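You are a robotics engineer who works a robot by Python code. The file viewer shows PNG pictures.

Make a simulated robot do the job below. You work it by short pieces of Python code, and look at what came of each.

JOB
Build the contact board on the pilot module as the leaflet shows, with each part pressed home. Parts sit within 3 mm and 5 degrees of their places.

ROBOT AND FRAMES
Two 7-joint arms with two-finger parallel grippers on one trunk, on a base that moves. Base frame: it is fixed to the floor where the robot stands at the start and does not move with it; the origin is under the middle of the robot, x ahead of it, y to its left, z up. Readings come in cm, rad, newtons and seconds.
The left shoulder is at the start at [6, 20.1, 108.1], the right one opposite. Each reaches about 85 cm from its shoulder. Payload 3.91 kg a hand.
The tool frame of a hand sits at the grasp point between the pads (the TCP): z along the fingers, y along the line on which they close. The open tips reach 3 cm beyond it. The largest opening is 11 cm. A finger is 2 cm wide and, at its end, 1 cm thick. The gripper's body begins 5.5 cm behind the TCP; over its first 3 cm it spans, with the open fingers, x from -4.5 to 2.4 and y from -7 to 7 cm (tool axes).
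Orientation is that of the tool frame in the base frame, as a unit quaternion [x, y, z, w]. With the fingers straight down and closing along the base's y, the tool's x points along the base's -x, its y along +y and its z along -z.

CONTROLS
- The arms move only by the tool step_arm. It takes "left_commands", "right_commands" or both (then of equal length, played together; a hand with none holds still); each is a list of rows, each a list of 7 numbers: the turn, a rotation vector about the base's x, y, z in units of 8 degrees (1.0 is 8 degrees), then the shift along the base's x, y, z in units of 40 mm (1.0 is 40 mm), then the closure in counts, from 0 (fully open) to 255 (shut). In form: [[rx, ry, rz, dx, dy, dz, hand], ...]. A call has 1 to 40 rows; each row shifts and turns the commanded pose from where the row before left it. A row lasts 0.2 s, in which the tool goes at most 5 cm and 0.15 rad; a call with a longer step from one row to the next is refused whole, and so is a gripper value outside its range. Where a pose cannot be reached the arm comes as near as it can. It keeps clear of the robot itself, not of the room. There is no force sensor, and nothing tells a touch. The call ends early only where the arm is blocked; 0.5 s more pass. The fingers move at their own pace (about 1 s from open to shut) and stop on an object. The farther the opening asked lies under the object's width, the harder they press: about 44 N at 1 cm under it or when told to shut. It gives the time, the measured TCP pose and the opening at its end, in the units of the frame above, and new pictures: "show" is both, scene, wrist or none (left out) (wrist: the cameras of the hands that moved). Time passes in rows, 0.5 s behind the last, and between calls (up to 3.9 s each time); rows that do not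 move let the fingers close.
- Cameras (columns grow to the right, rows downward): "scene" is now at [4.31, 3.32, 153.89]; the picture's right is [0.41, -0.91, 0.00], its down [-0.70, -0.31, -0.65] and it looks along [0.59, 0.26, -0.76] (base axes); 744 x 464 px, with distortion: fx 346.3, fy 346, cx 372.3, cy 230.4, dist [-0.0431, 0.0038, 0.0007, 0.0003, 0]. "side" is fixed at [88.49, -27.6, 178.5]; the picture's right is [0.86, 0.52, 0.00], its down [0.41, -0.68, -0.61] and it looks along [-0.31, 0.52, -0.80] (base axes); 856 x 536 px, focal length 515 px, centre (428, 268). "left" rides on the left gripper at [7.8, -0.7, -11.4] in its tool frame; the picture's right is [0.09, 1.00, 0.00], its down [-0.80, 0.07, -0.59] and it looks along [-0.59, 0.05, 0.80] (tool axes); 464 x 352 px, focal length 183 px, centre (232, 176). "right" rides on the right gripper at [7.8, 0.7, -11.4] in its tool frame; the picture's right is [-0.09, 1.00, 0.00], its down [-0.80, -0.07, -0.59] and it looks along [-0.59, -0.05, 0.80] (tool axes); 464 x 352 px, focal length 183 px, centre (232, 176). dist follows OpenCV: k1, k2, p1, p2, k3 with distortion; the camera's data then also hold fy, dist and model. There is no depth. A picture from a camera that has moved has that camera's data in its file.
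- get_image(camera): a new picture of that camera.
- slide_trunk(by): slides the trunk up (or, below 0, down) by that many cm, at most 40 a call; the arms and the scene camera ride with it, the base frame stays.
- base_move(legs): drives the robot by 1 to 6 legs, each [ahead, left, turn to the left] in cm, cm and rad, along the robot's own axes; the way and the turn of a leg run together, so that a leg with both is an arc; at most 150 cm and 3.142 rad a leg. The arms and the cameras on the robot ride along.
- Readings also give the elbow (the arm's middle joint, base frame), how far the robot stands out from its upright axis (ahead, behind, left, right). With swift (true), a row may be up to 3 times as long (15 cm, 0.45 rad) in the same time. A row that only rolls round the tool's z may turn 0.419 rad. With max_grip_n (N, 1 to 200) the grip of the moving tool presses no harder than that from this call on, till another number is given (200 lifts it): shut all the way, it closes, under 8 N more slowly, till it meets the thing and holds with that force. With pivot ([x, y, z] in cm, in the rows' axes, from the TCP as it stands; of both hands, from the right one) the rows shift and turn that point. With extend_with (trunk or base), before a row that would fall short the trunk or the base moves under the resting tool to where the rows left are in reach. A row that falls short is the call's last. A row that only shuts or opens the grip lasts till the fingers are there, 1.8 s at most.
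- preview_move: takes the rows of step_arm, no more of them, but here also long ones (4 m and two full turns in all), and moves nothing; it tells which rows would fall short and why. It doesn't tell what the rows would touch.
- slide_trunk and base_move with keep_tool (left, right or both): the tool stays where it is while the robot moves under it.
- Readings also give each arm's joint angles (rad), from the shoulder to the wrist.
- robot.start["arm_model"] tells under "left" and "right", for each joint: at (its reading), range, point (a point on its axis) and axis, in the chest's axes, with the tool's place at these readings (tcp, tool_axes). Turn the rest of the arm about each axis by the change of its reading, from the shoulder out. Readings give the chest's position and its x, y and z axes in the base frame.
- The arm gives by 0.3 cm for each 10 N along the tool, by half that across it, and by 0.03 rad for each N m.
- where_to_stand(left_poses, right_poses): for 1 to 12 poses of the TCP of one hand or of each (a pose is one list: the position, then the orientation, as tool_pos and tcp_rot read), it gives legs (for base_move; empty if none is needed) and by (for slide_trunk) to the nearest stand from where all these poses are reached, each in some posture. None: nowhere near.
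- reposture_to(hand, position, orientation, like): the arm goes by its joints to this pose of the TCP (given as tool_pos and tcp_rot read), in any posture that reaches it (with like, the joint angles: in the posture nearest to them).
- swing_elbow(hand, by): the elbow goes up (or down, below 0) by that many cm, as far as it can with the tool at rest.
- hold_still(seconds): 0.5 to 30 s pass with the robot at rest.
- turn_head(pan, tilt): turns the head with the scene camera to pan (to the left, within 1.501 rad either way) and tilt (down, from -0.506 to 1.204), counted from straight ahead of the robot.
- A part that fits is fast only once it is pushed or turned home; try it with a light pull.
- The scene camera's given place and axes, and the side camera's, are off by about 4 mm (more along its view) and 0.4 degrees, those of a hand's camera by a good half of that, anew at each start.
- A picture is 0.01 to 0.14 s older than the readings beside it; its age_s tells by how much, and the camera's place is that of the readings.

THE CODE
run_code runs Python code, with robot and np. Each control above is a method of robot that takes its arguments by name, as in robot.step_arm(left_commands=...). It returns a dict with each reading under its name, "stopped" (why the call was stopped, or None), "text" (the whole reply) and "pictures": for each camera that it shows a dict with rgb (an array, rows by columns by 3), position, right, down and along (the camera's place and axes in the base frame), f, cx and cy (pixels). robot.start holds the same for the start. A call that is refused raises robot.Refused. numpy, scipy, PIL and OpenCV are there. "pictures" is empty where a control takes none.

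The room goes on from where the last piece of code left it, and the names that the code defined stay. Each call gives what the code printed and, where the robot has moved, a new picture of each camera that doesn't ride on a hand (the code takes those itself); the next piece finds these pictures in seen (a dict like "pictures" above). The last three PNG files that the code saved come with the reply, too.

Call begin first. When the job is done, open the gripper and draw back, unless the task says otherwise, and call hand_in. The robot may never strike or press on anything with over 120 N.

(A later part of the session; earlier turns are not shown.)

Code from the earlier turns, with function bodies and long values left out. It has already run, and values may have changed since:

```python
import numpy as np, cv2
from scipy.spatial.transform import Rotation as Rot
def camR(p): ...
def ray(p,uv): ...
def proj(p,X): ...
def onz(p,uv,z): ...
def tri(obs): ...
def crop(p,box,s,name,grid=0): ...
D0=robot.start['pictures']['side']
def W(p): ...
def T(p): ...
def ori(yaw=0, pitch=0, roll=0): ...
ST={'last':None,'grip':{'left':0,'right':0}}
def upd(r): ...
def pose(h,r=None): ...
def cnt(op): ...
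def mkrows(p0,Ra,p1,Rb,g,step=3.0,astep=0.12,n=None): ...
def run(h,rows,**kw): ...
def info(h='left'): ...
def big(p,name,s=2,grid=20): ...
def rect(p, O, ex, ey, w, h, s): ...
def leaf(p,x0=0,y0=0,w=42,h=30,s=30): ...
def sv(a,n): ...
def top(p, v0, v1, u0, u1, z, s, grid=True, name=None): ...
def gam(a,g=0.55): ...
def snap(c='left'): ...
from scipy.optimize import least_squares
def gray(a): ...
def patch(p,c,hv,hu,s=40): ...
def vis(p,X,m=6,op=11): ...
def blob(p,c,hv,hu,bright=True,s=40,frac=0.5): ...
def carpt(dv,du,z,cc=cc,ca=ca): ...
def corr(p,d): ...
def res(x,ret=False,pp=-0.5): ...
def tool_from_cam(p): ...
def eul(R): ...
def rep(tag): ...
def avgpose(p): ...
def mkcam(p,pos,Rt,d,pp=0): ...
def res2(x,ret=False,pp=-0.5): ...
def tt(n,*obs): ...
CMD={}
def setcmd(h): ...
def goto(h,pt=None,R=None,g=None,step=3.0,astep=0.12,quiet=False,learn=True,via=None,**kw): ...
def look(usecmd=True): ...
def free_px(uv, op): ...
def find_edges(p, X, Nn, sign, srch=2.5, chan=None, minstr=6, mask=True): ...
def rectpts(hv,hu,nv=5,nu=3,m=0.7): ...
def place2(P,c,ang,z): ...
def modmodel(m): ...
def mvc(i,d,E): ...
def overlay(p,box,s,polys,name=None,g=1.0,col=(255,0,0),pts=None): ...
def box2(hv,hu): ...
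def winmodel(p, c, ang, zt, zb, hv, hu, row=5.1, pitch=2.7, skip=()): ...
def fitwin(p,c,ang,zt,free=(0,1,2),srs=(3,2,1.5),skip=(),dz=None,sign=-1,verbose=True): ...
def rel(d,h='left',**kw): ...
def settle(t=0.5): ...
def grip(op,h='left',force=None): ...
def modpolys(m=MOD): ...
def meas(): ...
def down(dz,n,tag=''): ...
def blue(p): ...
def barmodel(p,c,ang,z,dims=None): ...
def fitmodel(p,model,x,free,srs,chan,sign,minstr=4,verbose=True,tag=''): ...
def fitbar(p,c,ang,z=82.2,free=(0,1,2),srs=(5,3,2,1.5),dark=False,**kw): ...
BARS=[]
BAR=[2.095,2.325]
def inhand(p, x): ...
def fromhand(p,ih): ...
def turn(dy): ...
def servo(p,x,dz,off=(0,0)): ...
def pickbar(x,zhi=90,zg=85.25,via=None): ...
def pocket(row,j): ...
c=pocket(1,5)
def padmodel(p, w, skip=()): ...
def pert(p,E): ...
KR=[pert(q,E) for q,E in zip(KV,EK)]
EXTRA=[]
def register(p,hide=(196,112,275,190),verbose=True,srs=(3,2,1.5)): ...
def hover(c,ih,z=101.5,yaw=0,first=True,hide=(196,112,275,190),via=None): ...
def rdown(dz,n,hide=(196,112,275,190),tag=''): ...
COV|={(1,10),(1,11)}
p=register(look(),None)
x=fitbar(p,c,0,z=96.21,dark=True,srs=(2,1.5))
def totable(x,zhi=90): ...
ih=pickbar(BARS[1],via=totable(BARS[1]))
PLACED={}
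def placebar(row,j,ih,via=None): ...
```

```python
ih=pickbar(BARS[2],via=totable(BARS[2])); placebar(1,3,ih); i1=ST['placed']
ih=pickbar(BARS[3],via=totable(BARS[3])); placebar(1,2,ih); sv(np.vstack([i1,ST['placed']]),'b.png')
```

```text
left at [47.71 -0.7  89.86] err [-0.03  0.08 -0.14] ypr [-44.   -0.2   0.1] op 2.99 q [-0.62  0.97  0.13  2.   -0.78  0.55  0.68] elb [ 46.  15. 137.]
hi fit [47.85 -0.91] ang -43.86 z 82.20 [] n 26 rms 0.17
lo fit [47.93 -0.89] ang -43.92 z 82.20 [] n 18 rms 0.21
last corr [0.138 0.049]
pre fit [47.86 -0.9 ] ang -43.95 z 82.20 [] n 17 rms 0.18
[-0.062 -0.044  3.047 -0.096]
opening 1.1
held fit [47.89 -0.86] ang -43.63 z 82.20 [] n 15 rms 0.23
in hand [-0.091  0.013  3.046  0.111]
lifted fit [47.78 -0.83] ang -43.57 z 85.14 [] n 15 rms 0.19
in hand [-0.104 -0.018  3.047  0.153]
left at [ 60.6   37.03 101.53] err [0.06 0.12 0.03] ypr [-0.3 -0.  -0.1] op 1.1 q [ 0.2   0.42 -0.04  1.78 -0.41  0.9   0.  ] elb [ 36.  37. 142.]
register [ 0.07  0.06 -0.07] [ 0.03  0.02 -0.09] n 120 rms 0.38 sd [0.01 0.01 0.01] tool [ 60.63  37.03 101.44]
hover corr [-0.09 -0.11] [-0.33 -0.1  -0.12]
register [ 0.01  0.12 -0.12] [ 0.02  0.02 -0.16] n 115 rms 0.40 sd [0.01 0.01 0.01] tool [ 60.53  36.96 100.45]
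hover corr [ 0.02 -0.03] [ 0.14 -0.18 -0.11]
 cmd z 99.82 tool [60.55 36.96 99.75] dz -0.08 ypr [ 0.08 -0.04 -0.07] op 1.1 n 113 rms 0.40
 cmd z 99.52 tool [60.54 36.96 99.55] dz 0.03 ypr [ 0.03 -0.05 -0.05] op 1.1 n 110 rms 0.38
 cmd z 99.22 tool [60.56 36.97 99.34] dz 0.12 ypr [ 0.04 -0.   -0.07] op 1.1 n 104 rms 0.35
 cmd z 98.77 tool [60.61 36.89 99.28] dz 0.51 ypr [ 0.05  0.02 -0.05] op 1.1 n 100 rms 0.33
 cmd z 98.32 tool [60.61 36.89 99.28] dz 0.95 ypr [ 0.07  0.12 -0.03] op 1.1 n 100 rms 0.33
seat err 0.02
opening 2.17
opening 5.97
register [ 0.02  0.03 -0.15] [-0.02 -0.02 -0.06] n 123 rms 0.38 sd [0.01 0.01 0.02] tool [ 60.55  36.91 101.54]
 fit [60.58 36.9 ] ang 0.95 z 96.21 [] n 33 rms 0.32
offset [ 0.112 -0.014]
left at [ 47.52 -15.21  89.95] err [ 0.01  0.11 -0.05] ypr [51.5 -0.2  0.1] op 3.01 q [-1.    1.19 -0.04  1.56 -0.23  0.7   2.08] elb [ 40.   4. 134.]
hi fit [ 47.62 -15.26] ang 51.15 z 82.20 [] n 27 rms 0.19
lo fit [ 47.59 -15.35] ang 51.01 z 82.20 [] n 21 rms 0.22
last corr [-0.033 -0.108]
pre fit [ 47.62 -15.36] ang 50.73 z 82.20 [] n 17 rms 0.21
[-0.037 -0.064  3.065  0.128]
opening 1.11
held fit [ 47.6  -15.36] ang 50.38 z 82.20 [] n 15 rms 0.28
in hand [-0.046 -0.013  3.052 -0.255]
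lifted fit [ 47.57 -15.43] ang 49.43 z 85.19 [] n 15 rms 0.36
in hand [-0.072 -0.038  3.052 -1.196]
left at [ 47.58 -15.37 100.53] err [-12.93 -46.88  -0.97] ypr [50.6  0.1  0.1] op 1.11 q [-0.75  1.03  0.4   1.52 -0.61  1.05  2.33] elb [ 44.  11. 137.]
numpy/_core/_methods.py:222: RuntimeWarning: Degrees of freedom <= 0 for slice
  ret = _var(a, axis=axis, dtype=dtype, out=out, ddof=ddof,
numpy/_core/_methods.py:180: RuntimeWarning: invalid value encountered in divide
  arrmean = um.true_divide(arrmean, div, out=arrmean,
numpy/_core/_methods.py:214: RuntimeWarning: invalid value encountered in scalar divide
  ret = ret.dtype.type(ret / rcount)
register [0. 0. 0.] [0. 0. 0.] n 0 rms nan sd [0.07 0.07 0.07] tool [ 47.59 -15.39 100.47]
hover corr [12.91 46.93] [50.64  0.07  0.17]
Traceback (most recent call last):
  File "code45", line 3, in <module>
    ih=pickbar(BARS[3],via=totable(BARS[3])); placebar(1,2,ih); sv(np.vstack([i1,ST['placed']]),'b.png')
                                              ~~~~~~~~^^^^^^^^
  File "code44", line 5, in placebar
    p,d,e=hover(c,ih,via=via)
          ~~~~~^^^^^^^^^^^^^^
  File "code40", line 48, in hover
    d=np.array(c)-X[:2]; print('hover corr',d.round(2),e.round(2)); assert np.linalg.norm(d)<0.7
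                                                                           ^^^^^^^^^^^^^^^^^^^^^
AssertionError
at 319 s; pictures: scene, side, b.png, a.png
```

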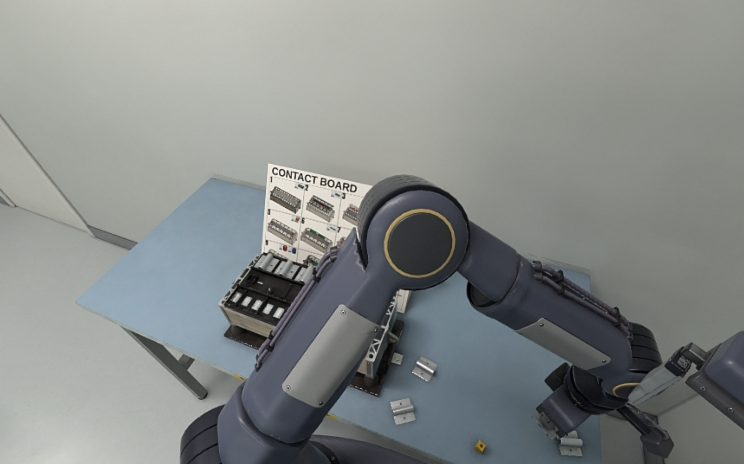

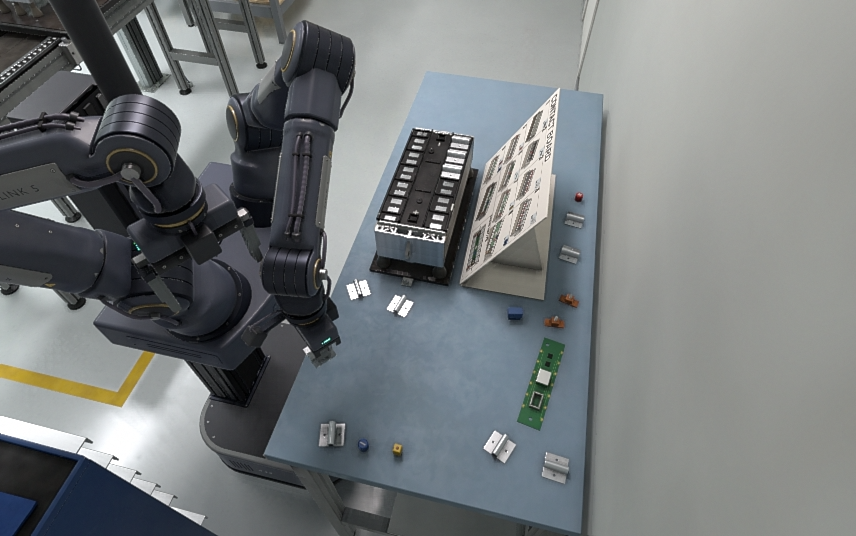

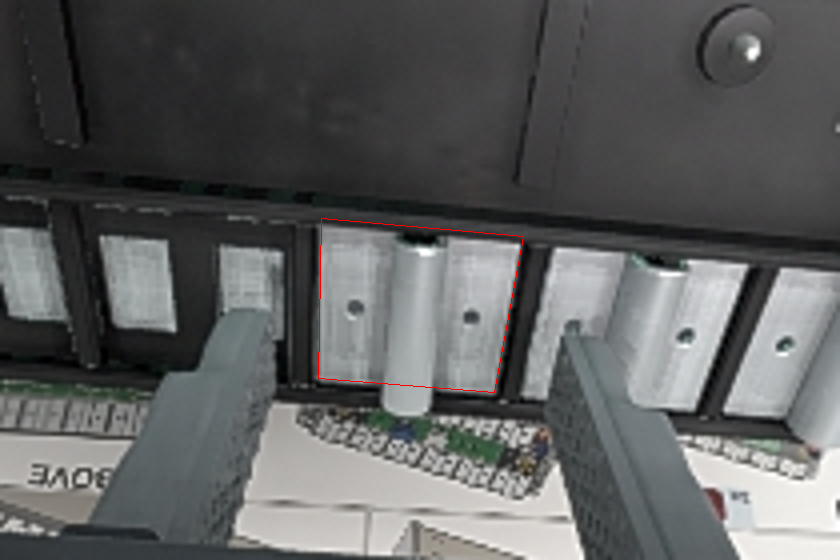

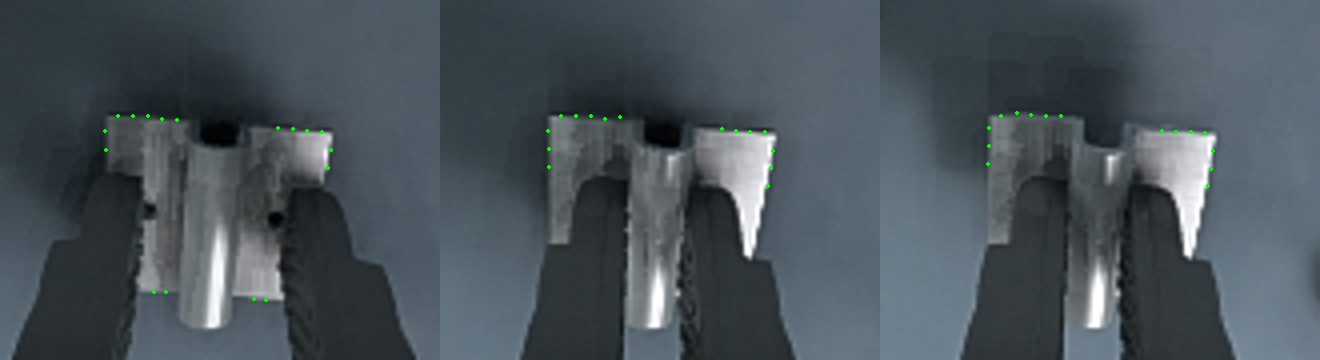

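```python
setcmd('left'); p0,Ra,_=CMD['left']
rows=mkrows(p0,Ra,p0+[0,0,4],Ra,255)
pv=robot.preview_move(left_commands=[[float(x) for x in r] for r in rows]); print(pv['text']); print(pv.keys())
class Short(Exception): pass
def run(h,rows,tol=1.8,**kw):
    for i in range(0,len(rows),40):
        ch=np.array(rows[i:i+40],float); p0=CMD[h][0] if (i==0 and h in CMD) else pose(h)[0]
        r=upd(robot.step_arm(**{h+'_commands':ch.tolist()},**kw))
        exp=p0+4*ch[:,3:6].sum(0); err=np.linalg.norm(pose(h)[0]-exp)
        extra=[k for k in r if k not in KNOWN]
        if r['stopped'] or err>tol or any('short' in k for k in extra):
            print(r['text']); setcmd(h); raise Short('err %.2f'%err)
        if extra: print({k:r[k] for k in extra})
    return r
KNOWN=set(ST['last'].keys())|{'left joints allow a turn about the tool\'s z of','right joints allow a turn about the tool\'s z of'}
setcmd('right'); info('right')
goto('right',[30,-46,127],ori(-80,0))
pv=robot.preview_move(left_commands=[[float(x) for x in r] for r in rows]); print(pv['text'])
```

```text
left hand would fall short: row 1, 2 (row 1: the arm would meet the other arm; short by 1.9 cm and 0.0 rad; the last pose is in reach with the trunk moved by -20.0 cm; with extend_with the robot looks for a place from which the rows are in reach)
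dict_keys(['stopped', 'text', 'left hand would fall short', 'pictures'])
right T [ 39.155 -20.247 125.4  ] yaw -34.67 pitch -0.26 roll 0.19 open 11.01 q [-0.387, -0.414, 0.026, 1.958, -0.311, 1.733, 0.988] elb [ 10.1 -31.6 140.8]
right at [ 29.91 -46.08 127.08] err [-0.09 -0.08  0.08] ypr [-79.7   0.1  -0.2] op 11.01 q [-0.09 -0.54 -0.56  1.58 -0.62  1.82  0.75] elb [  6. -28. 140.]
every row is in reach
at 322 s; pictures: scene, side
```

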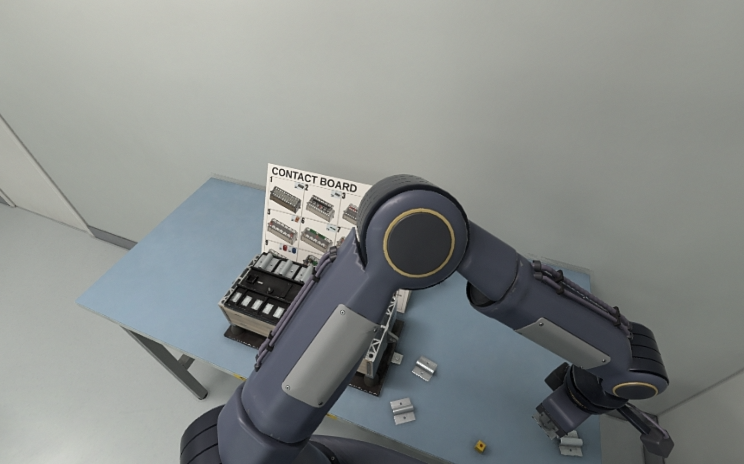

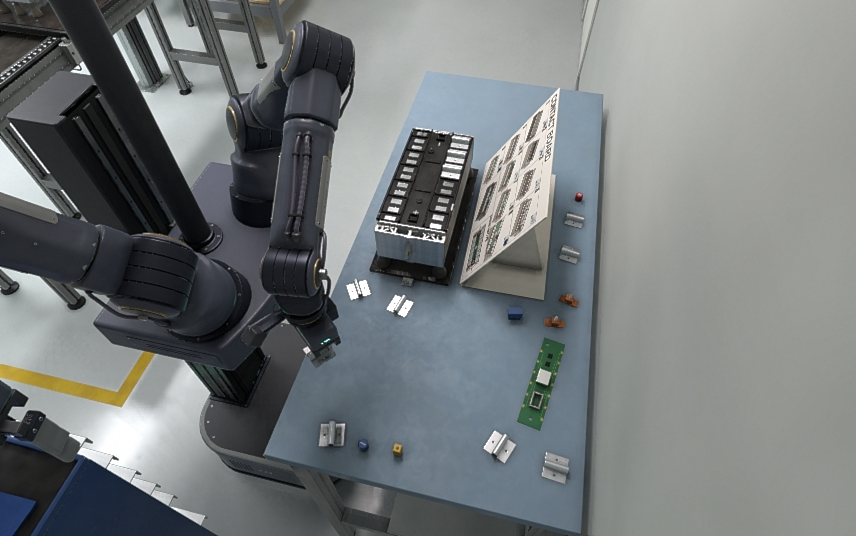

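```python
rel([0,0,3.5]); rel([1,1,0],quiet=True); rel([1,1,0],quiet=True)
placebar(1,2,ih)
```

```text
left at [ 47.59 -15.32 103.92] err [-0.    0.08 -0.05] ypr [50.6  0.1  0.1] op 1.11 q [-0.76  0.97  0.42  1.5  -0.57  1.13  2.3 ] elb [ 43.  13. 138.]
left at [ 60.56  31.75 101.5 ] err [0.05 0.24 0.  ] ypr [ 0.2 -0.  -0.1] op 1.11 q [ 0.5   0.47  0.49  1.85 -0.7   0.98  0.38] elb [ 36.  41. 139.]
register [ 0.04  0.05 -0.08] [ 0.07  0.03 -0.07] n 111 rms 0.34 sd [0.01 0.02 0.01] tool [ 60.58  31.71 101.43]
hover corr [-0.07 -0.19] [ 0.18  0.04 -0.04]
register [ 0.01  0.04 -0.02] [ 0.07  0.04 -0.02] n 106 rms 0.38 sd [0.01 0.01 0.01] tool [ 60.45  31.42 100.47]
hover corr [0.06 0.09] [-0.27  0.04 -0.06]
 cmd z 99.79 tool [60.59 31.47 99.75] dz -0.04 ypr [-0.33  0.04 -0.15] op 1.11 n 92 rms 0.37
 cmd z 99.49 tool [60.58 31.42 99.4 ] dz -0.09 ypr [-0.27  0.03 -0.06] op 1.11 n 91 rms 0.36
 cmd z 99.19 tool [60.56 31.5  99.29] dz 0.10 ypr [-0.32  0.16 -0.01] op 1.11 n 89 rms 0.37
 cmd z 98.74 tool [60.55 31.49 99.29] dz 0.55 ypr [-0.3   0.22  0.06] op 1.11 n 90 rms 0.37
 cmd z 98.29 tool [60.55 31.48 99.28] dz 0.99 ypr [-0.29  0.3   0.18] op 1.11 n 90 rms 0.36
seat err 0.02
opening 2.19
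opening 6.01
register [ 0.03  0.   -0.13] [ 0.05  0.03 -0.09] n 108 rms 0.31 sd [0.01 0.01 0.02] tool [ 60.53  31.43 101.56]
 fit [60.57 31.52] ang -0.28 z 96.21 [] n 32 rms 0.40
offset [0.096 0.003]
at 340 s; pictures: scene, side, b.png
```

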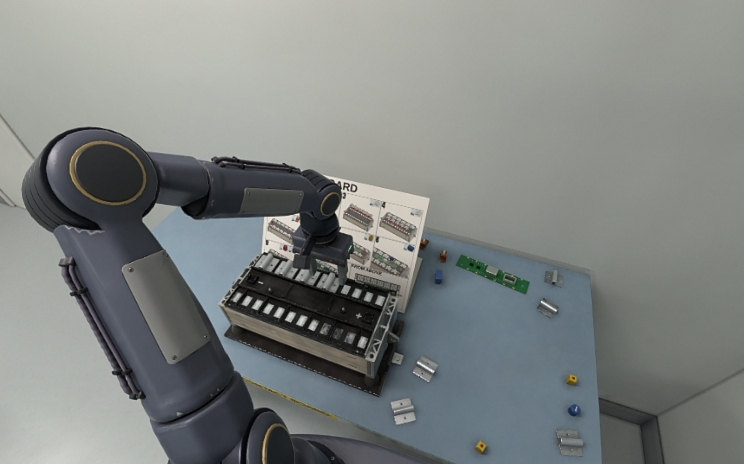

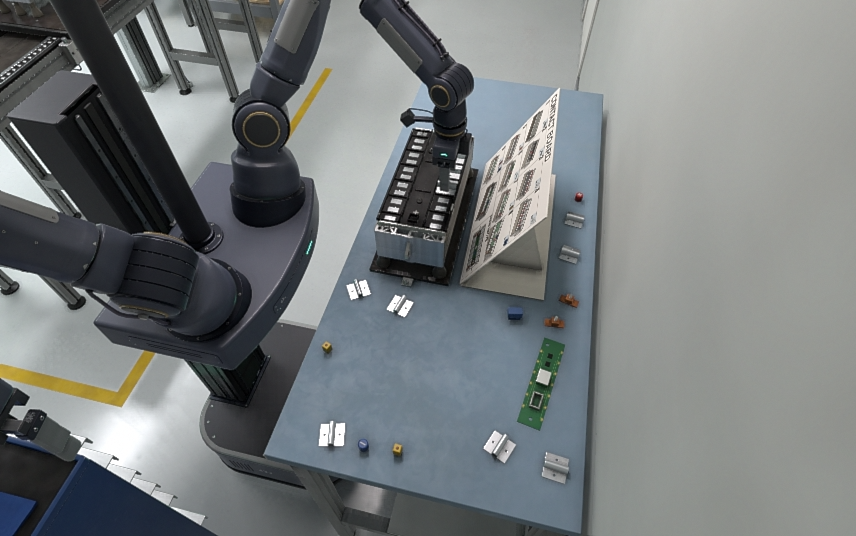

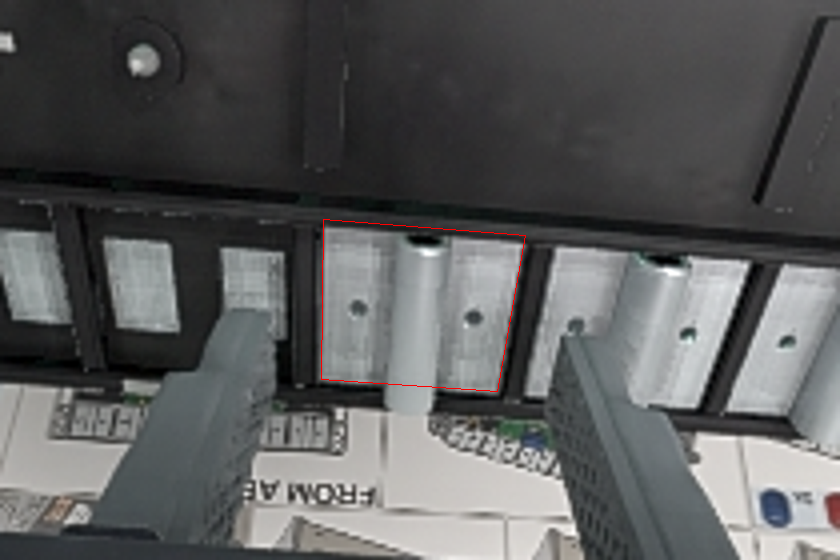

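```python
def circ(n): a=np.arange(n)*2*np.pi/n; return np.c_[np.cos(a),np.sin(a)]
def bars_extra(q):
    Xs=[np.zeros((0,3))];Ns=[np.zeros((0,3))];oks=[np.zeros(0,bool)];sg=[np.zeros(0)]
    for key,x in PLACED.items():
        X,Nw,ok=barmodel(q,x[:2],x[2],96.21); X[:,2]=96.21
        dc=T(q['position'])-X; sl=(dc*Nw).sum(1)/dc[:,2]; ok=ok&(sl<0.12)&(np.hypot(dc[:,0],dc[:,1])/dc[:,2]<0.9)
        Xs.append(X[::2]);Ns.append(Nw[::2]);oks.append(ok[::2]);sg.append(-np.ones(len(X[::2])))
        for s_ in(-1,1):
            C=circ(8); X=place2(C*0.22+[0,s_*1.42],x[:2],x[2],96.21); Nw=place2(C,[0,0],x[2],0)
            dc=T(q['position'])-X; ok=(-s_*dc[:,1]/dc[:,2]<0.35)&(np.abs(dc[:,1])/dc[:,2]<0.9)
            Xs.append(X);Ns.append(Nw);oks.append(ok);sg.append(np.ones(8))
    return np.vstack(Xs),np.vstack(Ns),np.concatenate(oks),np.concatenate(sg)
for nm,X0,hv,hu in [('plus',[55.37,22.3,96.05],1.0,1.0),('minus',[55.37,46.1,96.05],0.6,1.0)]:
    print(nm,[blob(q,X0,hv,hu)[0][:2].round(2) for q in KR if vis(q,X0)])
MARK={'plus':[55.37,22.31],'minus':[55.37,46.11]}
def marks_extra(q):
    P=[];Nn=[]
    for s_ in(-1,1):
        for t in(-0.42,0.42): 
            P+=[np.array(MARK['plus'])+[s_*0.145,t],np.array(MARK['plus'])+[t,s_*0.145]]; Nn+=[[s_,0],[0,s_]]
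        for t in(-0.4,-0.15,0.15,0.4): P.append(np.array(MARK['minus'])+[s_*0.145,t]); Nn.append([s_,0])
        for nm in MARK: P.append(np.array(MARK[nm])+[0,s_*0.6]); Nn.append([0,s_])
        P.append(np.array(MARK['plus'])+[s_*0.6,0]); Nn.append([s_,0])
    X=np.c_[np.array(P),np.full(len(P),96.05)]; return X,np.c_[np.array(Nn,float),np.zeros(len(P))],np.ones(len(P),bool),-1
PLACED[(1,5)]=np.array([60.53,47.68,0,96.21])
for k in PLACED: PLACED[k][2]=0
p=look(); q=register(p,None)
EXTRA[:]=[bars_extra,marks_extra]
q=register(p,None)
overlay(q,(60,0,464,200),3.4,[],'a.png',g=0.8,pts=q['lastpts'])
def holepos(q,c):
    o=[]
    for s_ in(-1,1):
        b=blob(q,[c[0],c[1]+s_*1.42,96.21],0.55,0.55,bright=False); o.append(b[0][:2]-c)
    return np.array(o)
print(holepos(q,pocket(1,2)),holepos(q,pocket(1,3)))
```

```text
plus [array([55.36, 22.27]), array([55.38, 22.27]), array([55.39, 22.26]), array([55.4 , 22.26])]
minus [array([55.35, 46.15]), array([55.37, 46.13]), array([55.35, 46.15]), array([55.38, 46.15])]
register [ 0.03  0.   -0.13] [ 0.05  0.03 -0.09] n 108 rms 0.31 sd [0.01 0.01 0.02] tool [ 60.53  31.43 101.56]
register [ 0.02  0.   -0.13] [ 0.05  0.01 -0.09] n 177 rms 0.38 sd [0.01 0.01 0.01] tool [ 60.53  31.44 101.56]
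[[ 0.016 -1.428]
 [ 0.034  1.421]] [[ 0.238 -1.284]
 [ 0.002  1.421]]
at 340 s; pictures: a.png
```

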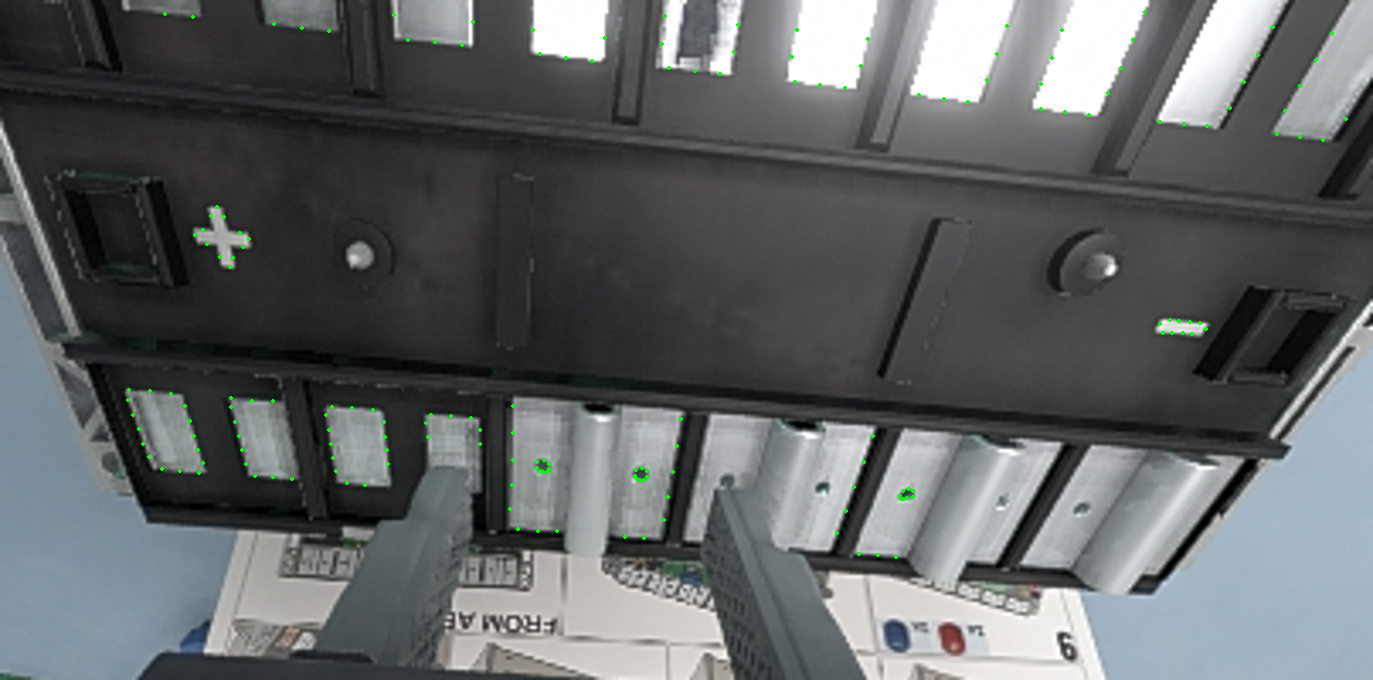

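```python
MARK={'plus':[55.38,22.27],'minus':[55.36,46.15]}
def bars_extra(q):
    Xs=[np.zeros((0,3))];Ns=[np.zeros((0,3))];oks=[np.zeros(0,bool)];sg=[np.zeros(0)]
    for key in PLACED:
        x=pocket(*key)+[0.015,0]
        X,Nw,ok=barmodel(q,x[:2],0,96.21); X[:,2]=96.21
        dc=T(q['position'])-X; sl=(dc*Nw).sum(1)/dc[:,2]; ok=ok&(sl<0.12)&(np.hypot(dc[:,0],dc[:,1])/dc[:,2]<0.9)&(np.abs(Nw[:,0])<0.5)
        Xs.append(X[::2]);Ns.append(Nw[::2]);oks.append(ok[::2]);sg.append(-np.ones(len(X[::2])))
        for s_ in(-1,1):
            C=circ(12); X=place2(C*0.22+[0,s_*1.42],x[:2],0,96.21); Nw=place2(C,[0,0],0,0)
            dc=T(q['position'])-X; ok=(-s_*dc[:,1]/dc[:,2]<0.35)&(np.abs(dc[:,1])/dc[:,2]<0.9)
            Xs.append(X);Ns.append(Nw);oks.append(ok);sg.append(np.ones(12))
    return np.vstack(Xs),np.vstack(Ns),np.concatenate(oks),np.concatenate(sg)
EXTRA[:]=[bars_extra,marks_extra]
ih=pickbar(BARS[4],via=totable(BARS[4])); placebar(1,1,ih); i1=ST['placed']
ih=pickbar(BARS[5],via=totable(BARS[5])); placebar(1,0,ih); sv(np.vstack([i1,ST['placed']]),'b.png')
```

```text
left at [ 50.51 -24.28  89.91] err [ 0.01  0.1  -0.09] ypr [-75.1  -0.2  -0.3] op 3.01 q [-0.68  1.53  0.68  1.09 -1.02  1.19  0.22] elb [ 49.   5. 122.]
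hi fit [ 50.51 -24.45] ang -75.41 z 82.20 [] n 25 rms 0.24
lo fit [ 50.47 -24.47] ang -75.14 z 82.20 [] n 20 rms 0.22
last corr [-0.041  0.014]
pre fit [ 50.59 -24.49] ang -75.25 z 82.20 [] n 14 rms 0.23
[ 0.061  0.179  3.024 -0.232]
opening 1.08
held fit [ 50.42 -24.57] ang -74.83 z 82.20 [] n 15 rms 0.19
in hand [ 0.106 -0.001  3.052  0.019]
lifted fit [ 50.54 -24.51] ang -74.44 z 85.09 [] n 15 rms 0.17
in hand [0.084 0.001 3.052 0.455]
left at [ 60.46  26.09 101.42] err [ 0.1  -0.02 -0.08] ypr [ 0.1  0.1 -0. ] op 1.08 q [ 0.41  0.52  0.56  1.88 -0.76  1.    0.57] elb [ 39.  40. 139.]
register [ 0.07  0.   -0.13] [ 0.04  0.05 -0.13] n 116 rms 0.32 sd [0.01 0.01 0.02] tool [ 60.49  26.1  101.29]
hover corr [-0.13  0.02] [-0.03  0.05 -0.02]
register [ 0.02  0.04 -0.15] [ 0.03  0.04 -0.09] n 116 rms 0.32 sd [0.01 0.01 0.02] tool [ 60.3   26.25 100.5 ]
hover corr [ 0.06 -0.14] [-0.03 -0.   -0.05]
 cmd z 99.90 tool [60.33 26.13 99.66] dz -0.24 ypr [-0.09  0.08 -0.05] op 1.08 n 114 rms 0.38
 cmd z 99.60 tool [60.34 26.07 99.31] dz -0.29 ypr [-0.04  0.04 -0.05] op 1.08 n 113 rms 0.35
 cmd z 99.30 tool [60.38 26.1  99.27] dz -0.03 ypr [-0.02  0.06  0.01] op 1.08 n 112 rms 0.34
 cmd z 98.85 tool [60.42 26.1  99.26] dz 0.41 ypr [-0.03  0.09  0.02] op 1.08 n 110 rms 0.35
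 cmd z 98.40 tool [60.4  26.11 99.25] dz 0.85 ypr [-0.03  0.3   0.02] op 1.08 n 109 rms 0.35
seat err -0.01
opening 2.17
opening 5.99
register [ 0.05 -0.03 -0.2 ] [ 0.03  0.04 -0.08] n 121 rms 0.34 sd [0.01 0.01 0.02] tool [ 60.34  26.02 101.59]
 fit [60.57 26.11] ang 0.91 z 96.21 [] n 31 rms 0.34
offset [ 0.099 -0.   ]
left at [55.38  6.63 89.8 ] err [-0.01  0.03 -0.2 ] ypr [76.9  0.2 -0. ] op 2.96 q [-0.34  0.91  0.13  1.93 -0.79  0.61  2.49] elb [ 48.  23. 136.]
hi fit [55.38  6.61] ang 76.87 z 82.20 [] n 27 rms 0.18
lo fit [55.35  6.67] ang 77.27 z 82.20 [] n 19 rms 0.21
last corr [-0.053  0.04 ]
pre fit [55.41  6.68] ang 77.25 z 82.20 [] n 13 rms 0.12
[ 0.116 -0.085  3.043 -0.136]
opening 1.1
held fit [55.36  6.68] ang 77.41 z 82.20 [] n 15 rms 0.14
in hand [ 0.087 -0.003  3.049  0.133]
lifted fit [55.37  6.74] ang 76.52 z 85.16 [] n 15 rms 0.27
in hand [ 0.074 -0.023  3.049 -0.697]
left at [ 60.3   20.77 101.23] err [-0.07  0.06 -0.27] ypr [-0.   0.1 -0.1] op 1.1 q [ 0.24  0.56  0.51  1.88 -0.75  0.99  0.71] elb [ 40.  38. 139.]
register [-0.02  0.1  -0.13] [-0.    0.03 -0.04] n 85 rms 0.31 sd [0.01 0.02 0.03] tool [ 60.35  20.9  101.29]
hover corr [ 0.02 -0.18] [ 0.01  0.05 -0.07]
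register [ 0.05  0.02 -0.12] [ 0.01  0.04 -0.03] n 81 rms 0.30 sd [0.01 0.02 0.03] tool [ 60.43  20.65 100.54]
hover corr [-0.06  0.07] [ 0.03  0.05 -0.1 ]
 cmd z 99.86 tool [60.46 20.73 99.67] dz -0.19 ypr [ 0.07  0.01 -0.03] op 1.1 n 78 rms 0.32
 cmd z 99.56 tool [60.36 20.68 99.37] dz -0.19 ypr [-0.04  0.   -0.03] op 1.1 n 77 rms 0.29
 cmd z 99.26 tool [60.35 20.68 99.26] dz -0.00 ypr [ 0.    0.12 -0.01] op 1.1 n 77 rms 0.30
 cmd z 98.81 tool [60.43 20.72 99.25] dz 0.44 ypr [0.02 0.13 0.04] op 1.1 n 76 rms 0.29
 cmd z 98.36 tool [60.41 20.71 99.24] dz 0.88 ypr [-0.01  0.46  0.06] op 1.1 n 76 rms 0.30
seat err -0.02
opening 2.19
opening 6.03
register [ 0.09 -0.03 -0.1 ] [ 0.    0.03 -0.03] n 87 rms 0.30 sd [0.01 0.02 0.03] tool [ 60.42  20.58 101.63]
 fit [60.58 20.71] ang 0.28 z 96.21 [] n 33 rms 0.43
offset [ 0.102 -0.001]
at 398 s; pictures: scene, side, a.png, b.png
```

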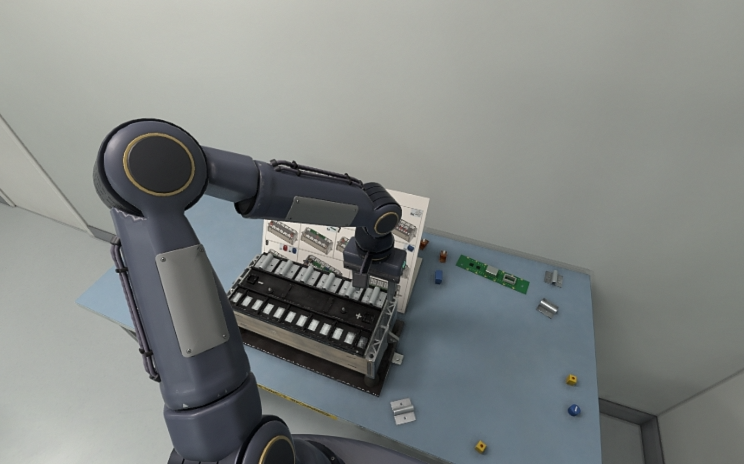

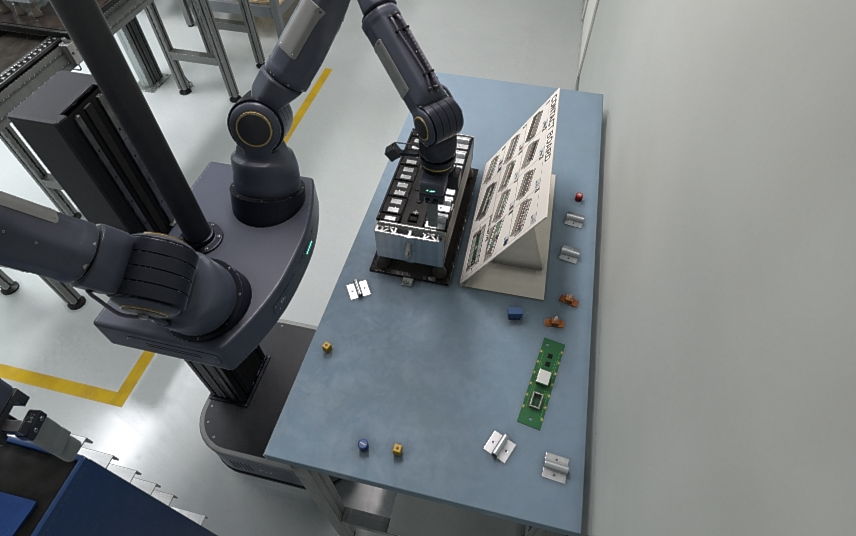

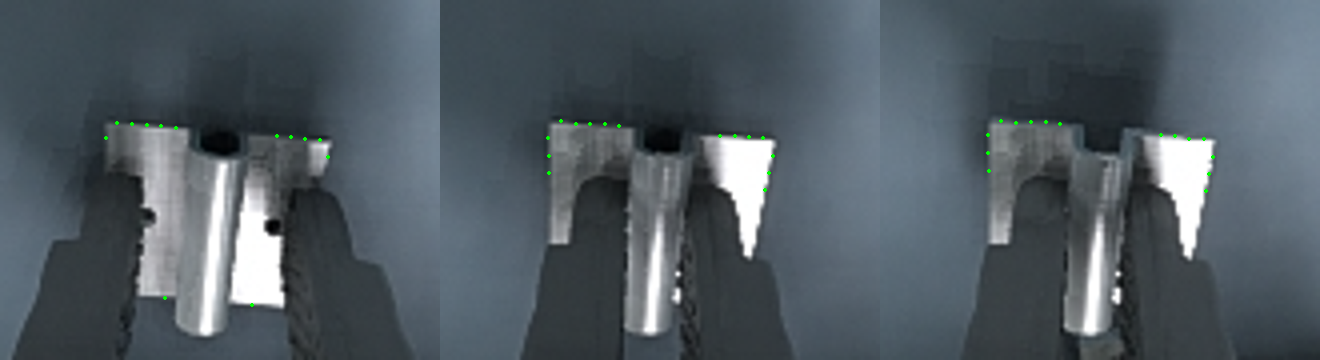

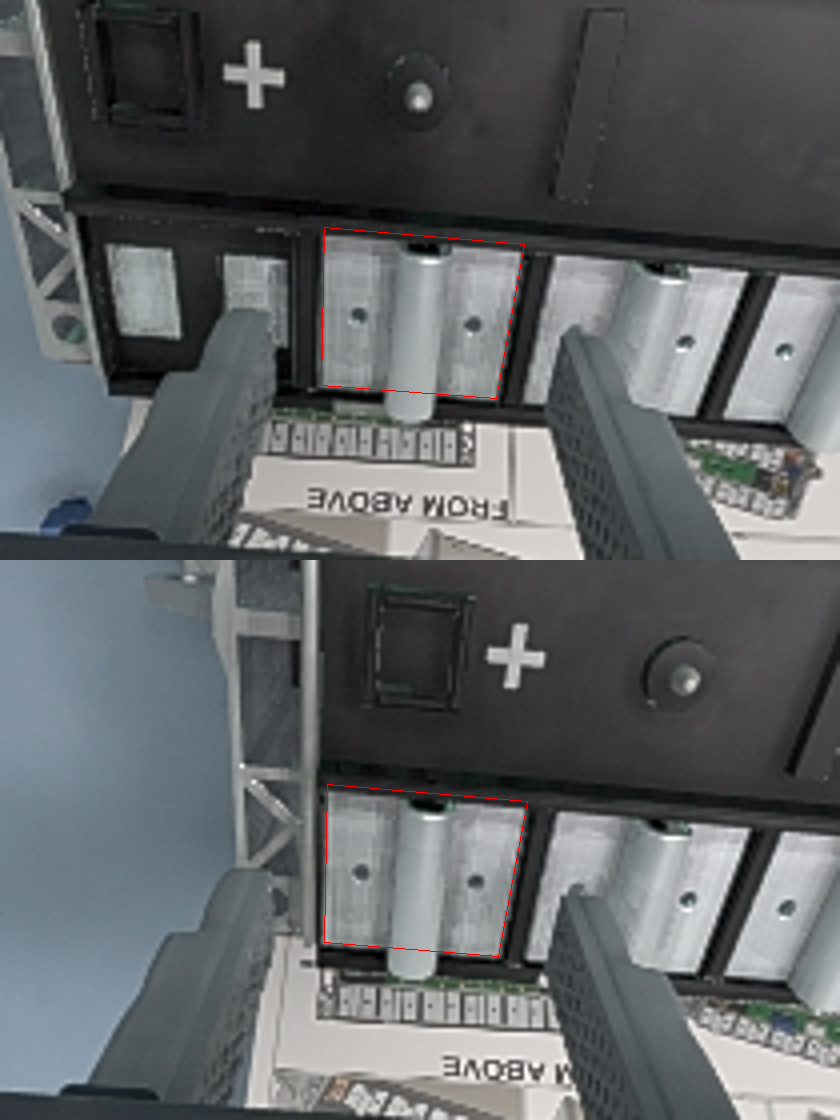

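```python
ih=pickbar(BARS[6],via=[([60.4,20.6,104],None),([50,4,104],None),([44,4,100],ori(-57,0)),([44,6,92],None)])
t=T(CMD['left'][0])
c=pocket(-1,2)
placebar(-1,2,ih,via=[([t[0]-0.5,t[1]-2,92],None),([45,6,104],None),([50.3,20,104],ori(0,0)),([c[0],c[1],104],None)])
```

```text
left at [45.04  8.77 90.  ] err [0.03 0.1  0.  ] ypr [-57.1  -0.2  -0.1] op 2.99 q [-0.11  0.9   0.48  2.29 -1.34  0.71  0.78] elb [ 49.  29. 134.]
hi fit [45.08  8.43] ang -56.72 z 82.20 [] n 26 rms 0.24
lo fit [45.02  8.49] ang -56.46 z 82.20 [] n 20 rms 0.19
last corr [-0.018  0.089]
pre fit [45.07  8.46] ang -57.29 z 82.20 [] n 14 rms 0.24
[ 0.075 -0.074  3.056 -0.648]
opening 1.1
held fit [45.15  8.49] ang -56.05 z 82.20 [] n 15 rms 0.22
in hand [ 0.101 -0.001  3.069  0.063]
lifted fit [45.09  8.46] ang -56.37 z 85.17 [] n 15 rms 0.21
in hand [ 0.087 -0.008  3.069 -0.205]
left at [ 50.16  34.2  101.51] err [ 0.01 -0.    0.01] ypr [-0.2 -0.  -0.1] op 1.1 q [ 0.63  0.18  0.43  2.17 -0.59  0.82  0.2 ] elb [ 28.  39. 143.]
register [-0.09  0.02 -0.08] [-0.03  0.02  0.02] n 145 rms 0.31 sd [0.01 0.02 0.01] tool [ 50.06  34.25 101.45]
hover corr [ 0.1  -0.03] [-0.02 -0.02 -0.29]
register [-0.09 -0.01  0.  ] [-0.04  0.02 -0.01] n 141 rms 0.32 sd [0.01 0.01 0.01] tool [ 50.13  34.14 100.49]
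hover corr [0.02 0.08] [ 0.04 -0.05 -0.21]
 cmd z 99.78 tool [50.2  34.3  99.75] dz -0.03 ypr [ 0.03 -0.11 -0.26] op 1.1 n 142 rms 0.31
 cmd z 99.48 tool [50.23 34.28 99.33] dz -0.15 ypr [ 0.02 -0.08 -0.21] op 1.1 n 138 rms 0.28
 cmd z 99.18 tool [50.27 34.21 99.31] dz 0.13 ypr [-0.02  0.01 -0.15] op 1.1 n 135 rms 0.30
 cmd z 98.73 tool [50.26 34.21 99.31] dz 0.58 ypr [-0.01  0.1  -0.1 ] op 1.1 n 136 rms 0.31
 cmd z 98.28 tool [50.26 34.2  99.3 ] dz 1.02 ypr [-0.05  0.23  0.05] op 1.1 n 137 rms 0.28
seat err 0.02
opening 2.19
opening 6.0
register [-0.04  0.02 -0.08] [-0.11  0.01  0.04] n 140 rms 0.29 sd [0.01 0.02 0.01] tool [ 50.17  34.29 101.66]
 fit [50.37 34.21] ang -0.26 z 96.21 [] n 38 rms 0.24
offset [0.106 0.005]
at 426 s; pictures: scene, side, a.png, b.png
```

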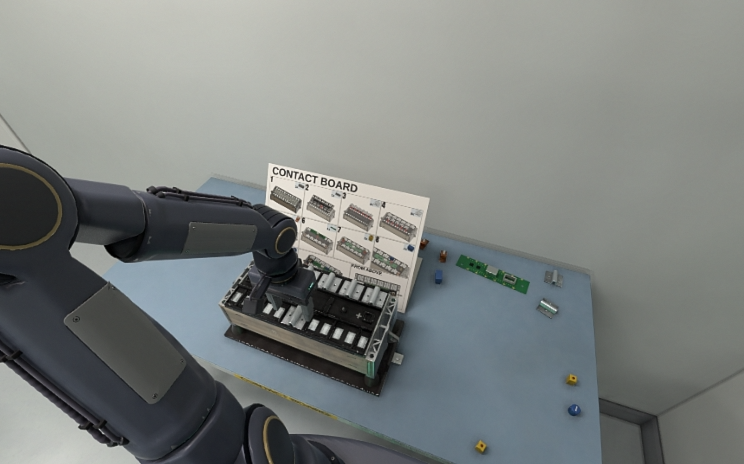

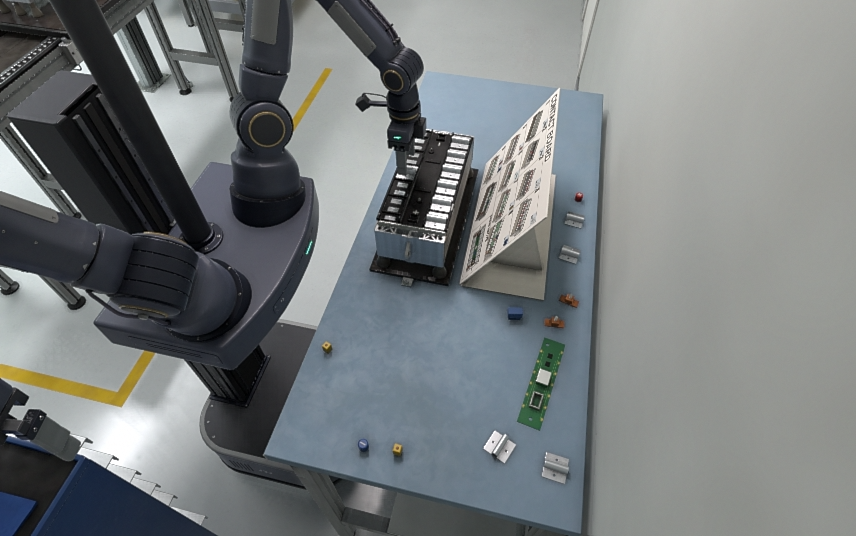

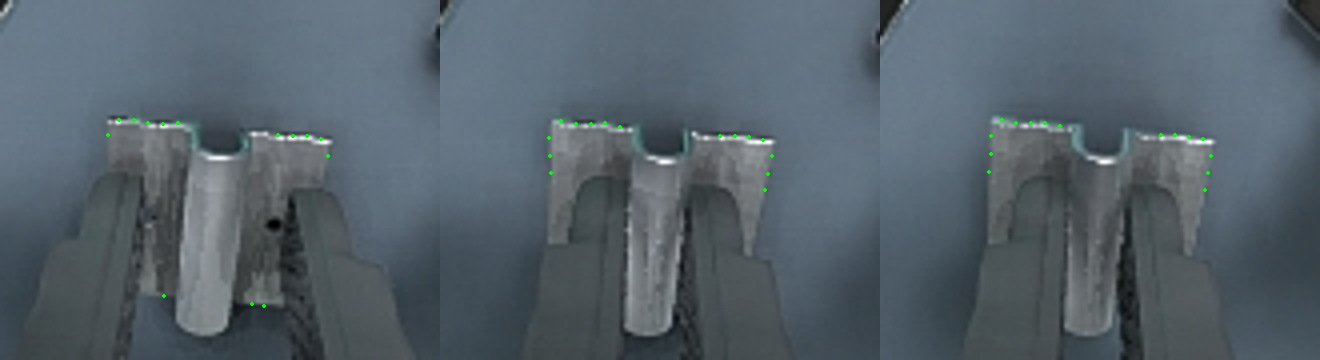

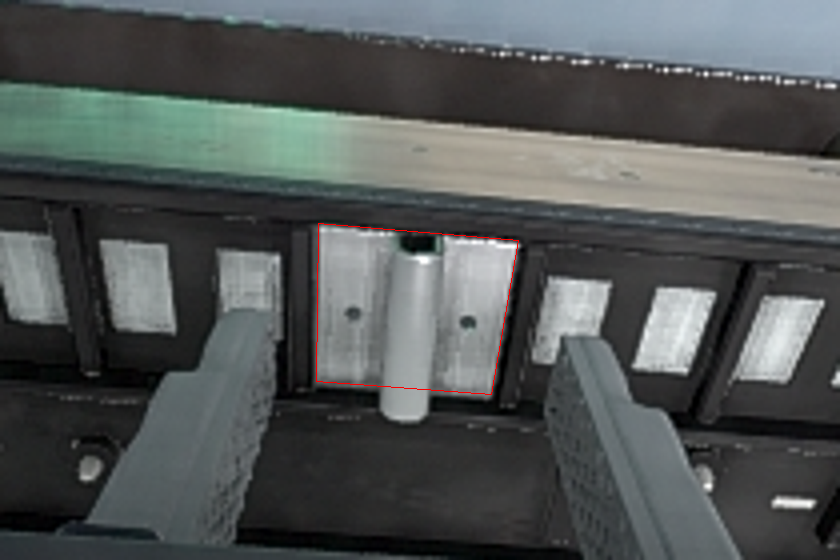

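```python
c0=np.array([6.99,10.53,0]); Rb=Rot.from_euler('z',0.316)
def sym(a,b):
    f=lambda x: np.r_[proj(D0,c0+Rb.apply([x[0],x[1],x[2]]))-a,proj(D0,c0+Rb.apply([x[0],-x[1],x[2]]))-b]
    s=least_squares(f,[0,20,60]); return s.x.round(1),s.fun.round(1)
print('chest front',sym((294.3,178.6),(204.9,340.9)),'rear',sym((200,164.3),(89.4,312.9)),'column foot front',sym((256,342),(233.4,389.4)))
def onplane_y(uv,y):
    o,d=ray(D0,uv); o=Rb.inv().apply(o-c0); d=Rb.inv().apply(d); return (o+d*(y-o[1])/d[1]).round(1)
yy=sym((294.3,178.6),(204.9,340.9))[0][1]
print('bottoms',onplane_y((218,356.3),-yy),onplane_y((107,332),-yy))
for n,uv,z in [('A',(499,446),82.5),('B',(556,467),82.5),('C',(569,254),82.5),('D',(574,220),82.5),('red',(579,197),83.2),('pcb',(541,384),82.2),('cu1',(554,322),83),('cu2',(569,300),83),('plug',(515,313),83.5),('stand',(544,299),82),('standL',(555,175),82.3),('prop',(541,269),82.3),('edge',(603,94),82),('edge',(582,530),82),('leafTL',(559,88),108.8)]:
    print(n,T(onz(D0,uv,z)).round(1))
crop(seen['side'],(490,150,620,350),7,'a.png',10)
goto('left',[60,30,115],ori(0,0),via=[([50.2,34.2,108],None)],g=cnt(11))
goto('left',[78,30,117],ori(90,0),via=[([66,30,117],ori(90,0))]); settle()
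k1=look(); big(k1,'b.png',3)
```

```text
chest front (array([12.4, 23.3, 90.7]), array([ 0.6,  0.3, -0.5, -0.3])) rear (array([-12.9,  22.8,  90.9]), array([-0.2, -0.2,  0.2,  0.1])) column foot front (array([-10. ,   8.7,  25.2]), array([ 0.2,  0.1, -0.2, -0.1]))
bottoms [ 13.1 -23.3  84.6] [-12.2 -23.3  84.6]
A [ 81.4 -19.6  82.5]
B [ 92.  -21.1  82.5]
C [91.  29.6 82.5]
D [91.5 41.  82.5]
red [92.2 48.8 83.2]
pcb [87.8 -5.3 82.2]
cu1 [89.   9.3 83. ]
cu2 [91.8 15.9 83. ]
plug [80.5  9.4 83.5]
stand [86.5 15.6 82. ]
standL [85.5 56.9 82.3]
prop [85.  23.7 82.3]
edge [97.3 98.5 82. ]
edge [ 97.2 -30.4  82. ]
leafTL [ 81.3  56.4 108.8]
left at [ 60.04  30.1  114.93] err [ 0.04  0.1  -0.07] ypr [-0.   0.1 -0.1] op 10.95 q [ 0.46  0.27  0.63  1.68 -0.52  1.33  0.3 ] elb [ 31.  39. 143.]
left at [ 77.85  30.   116.7 ] err [-0.15  0.   -0.3 ] ypr [89.9  0.2 -0. ] op 10.95 q [ 0.09  0.8   0.35  0.78 -0.6   1.65  1.71] elb [ 47.  34. 135.]
at 433 s; pictures: scene, side, a.png, b.png
```

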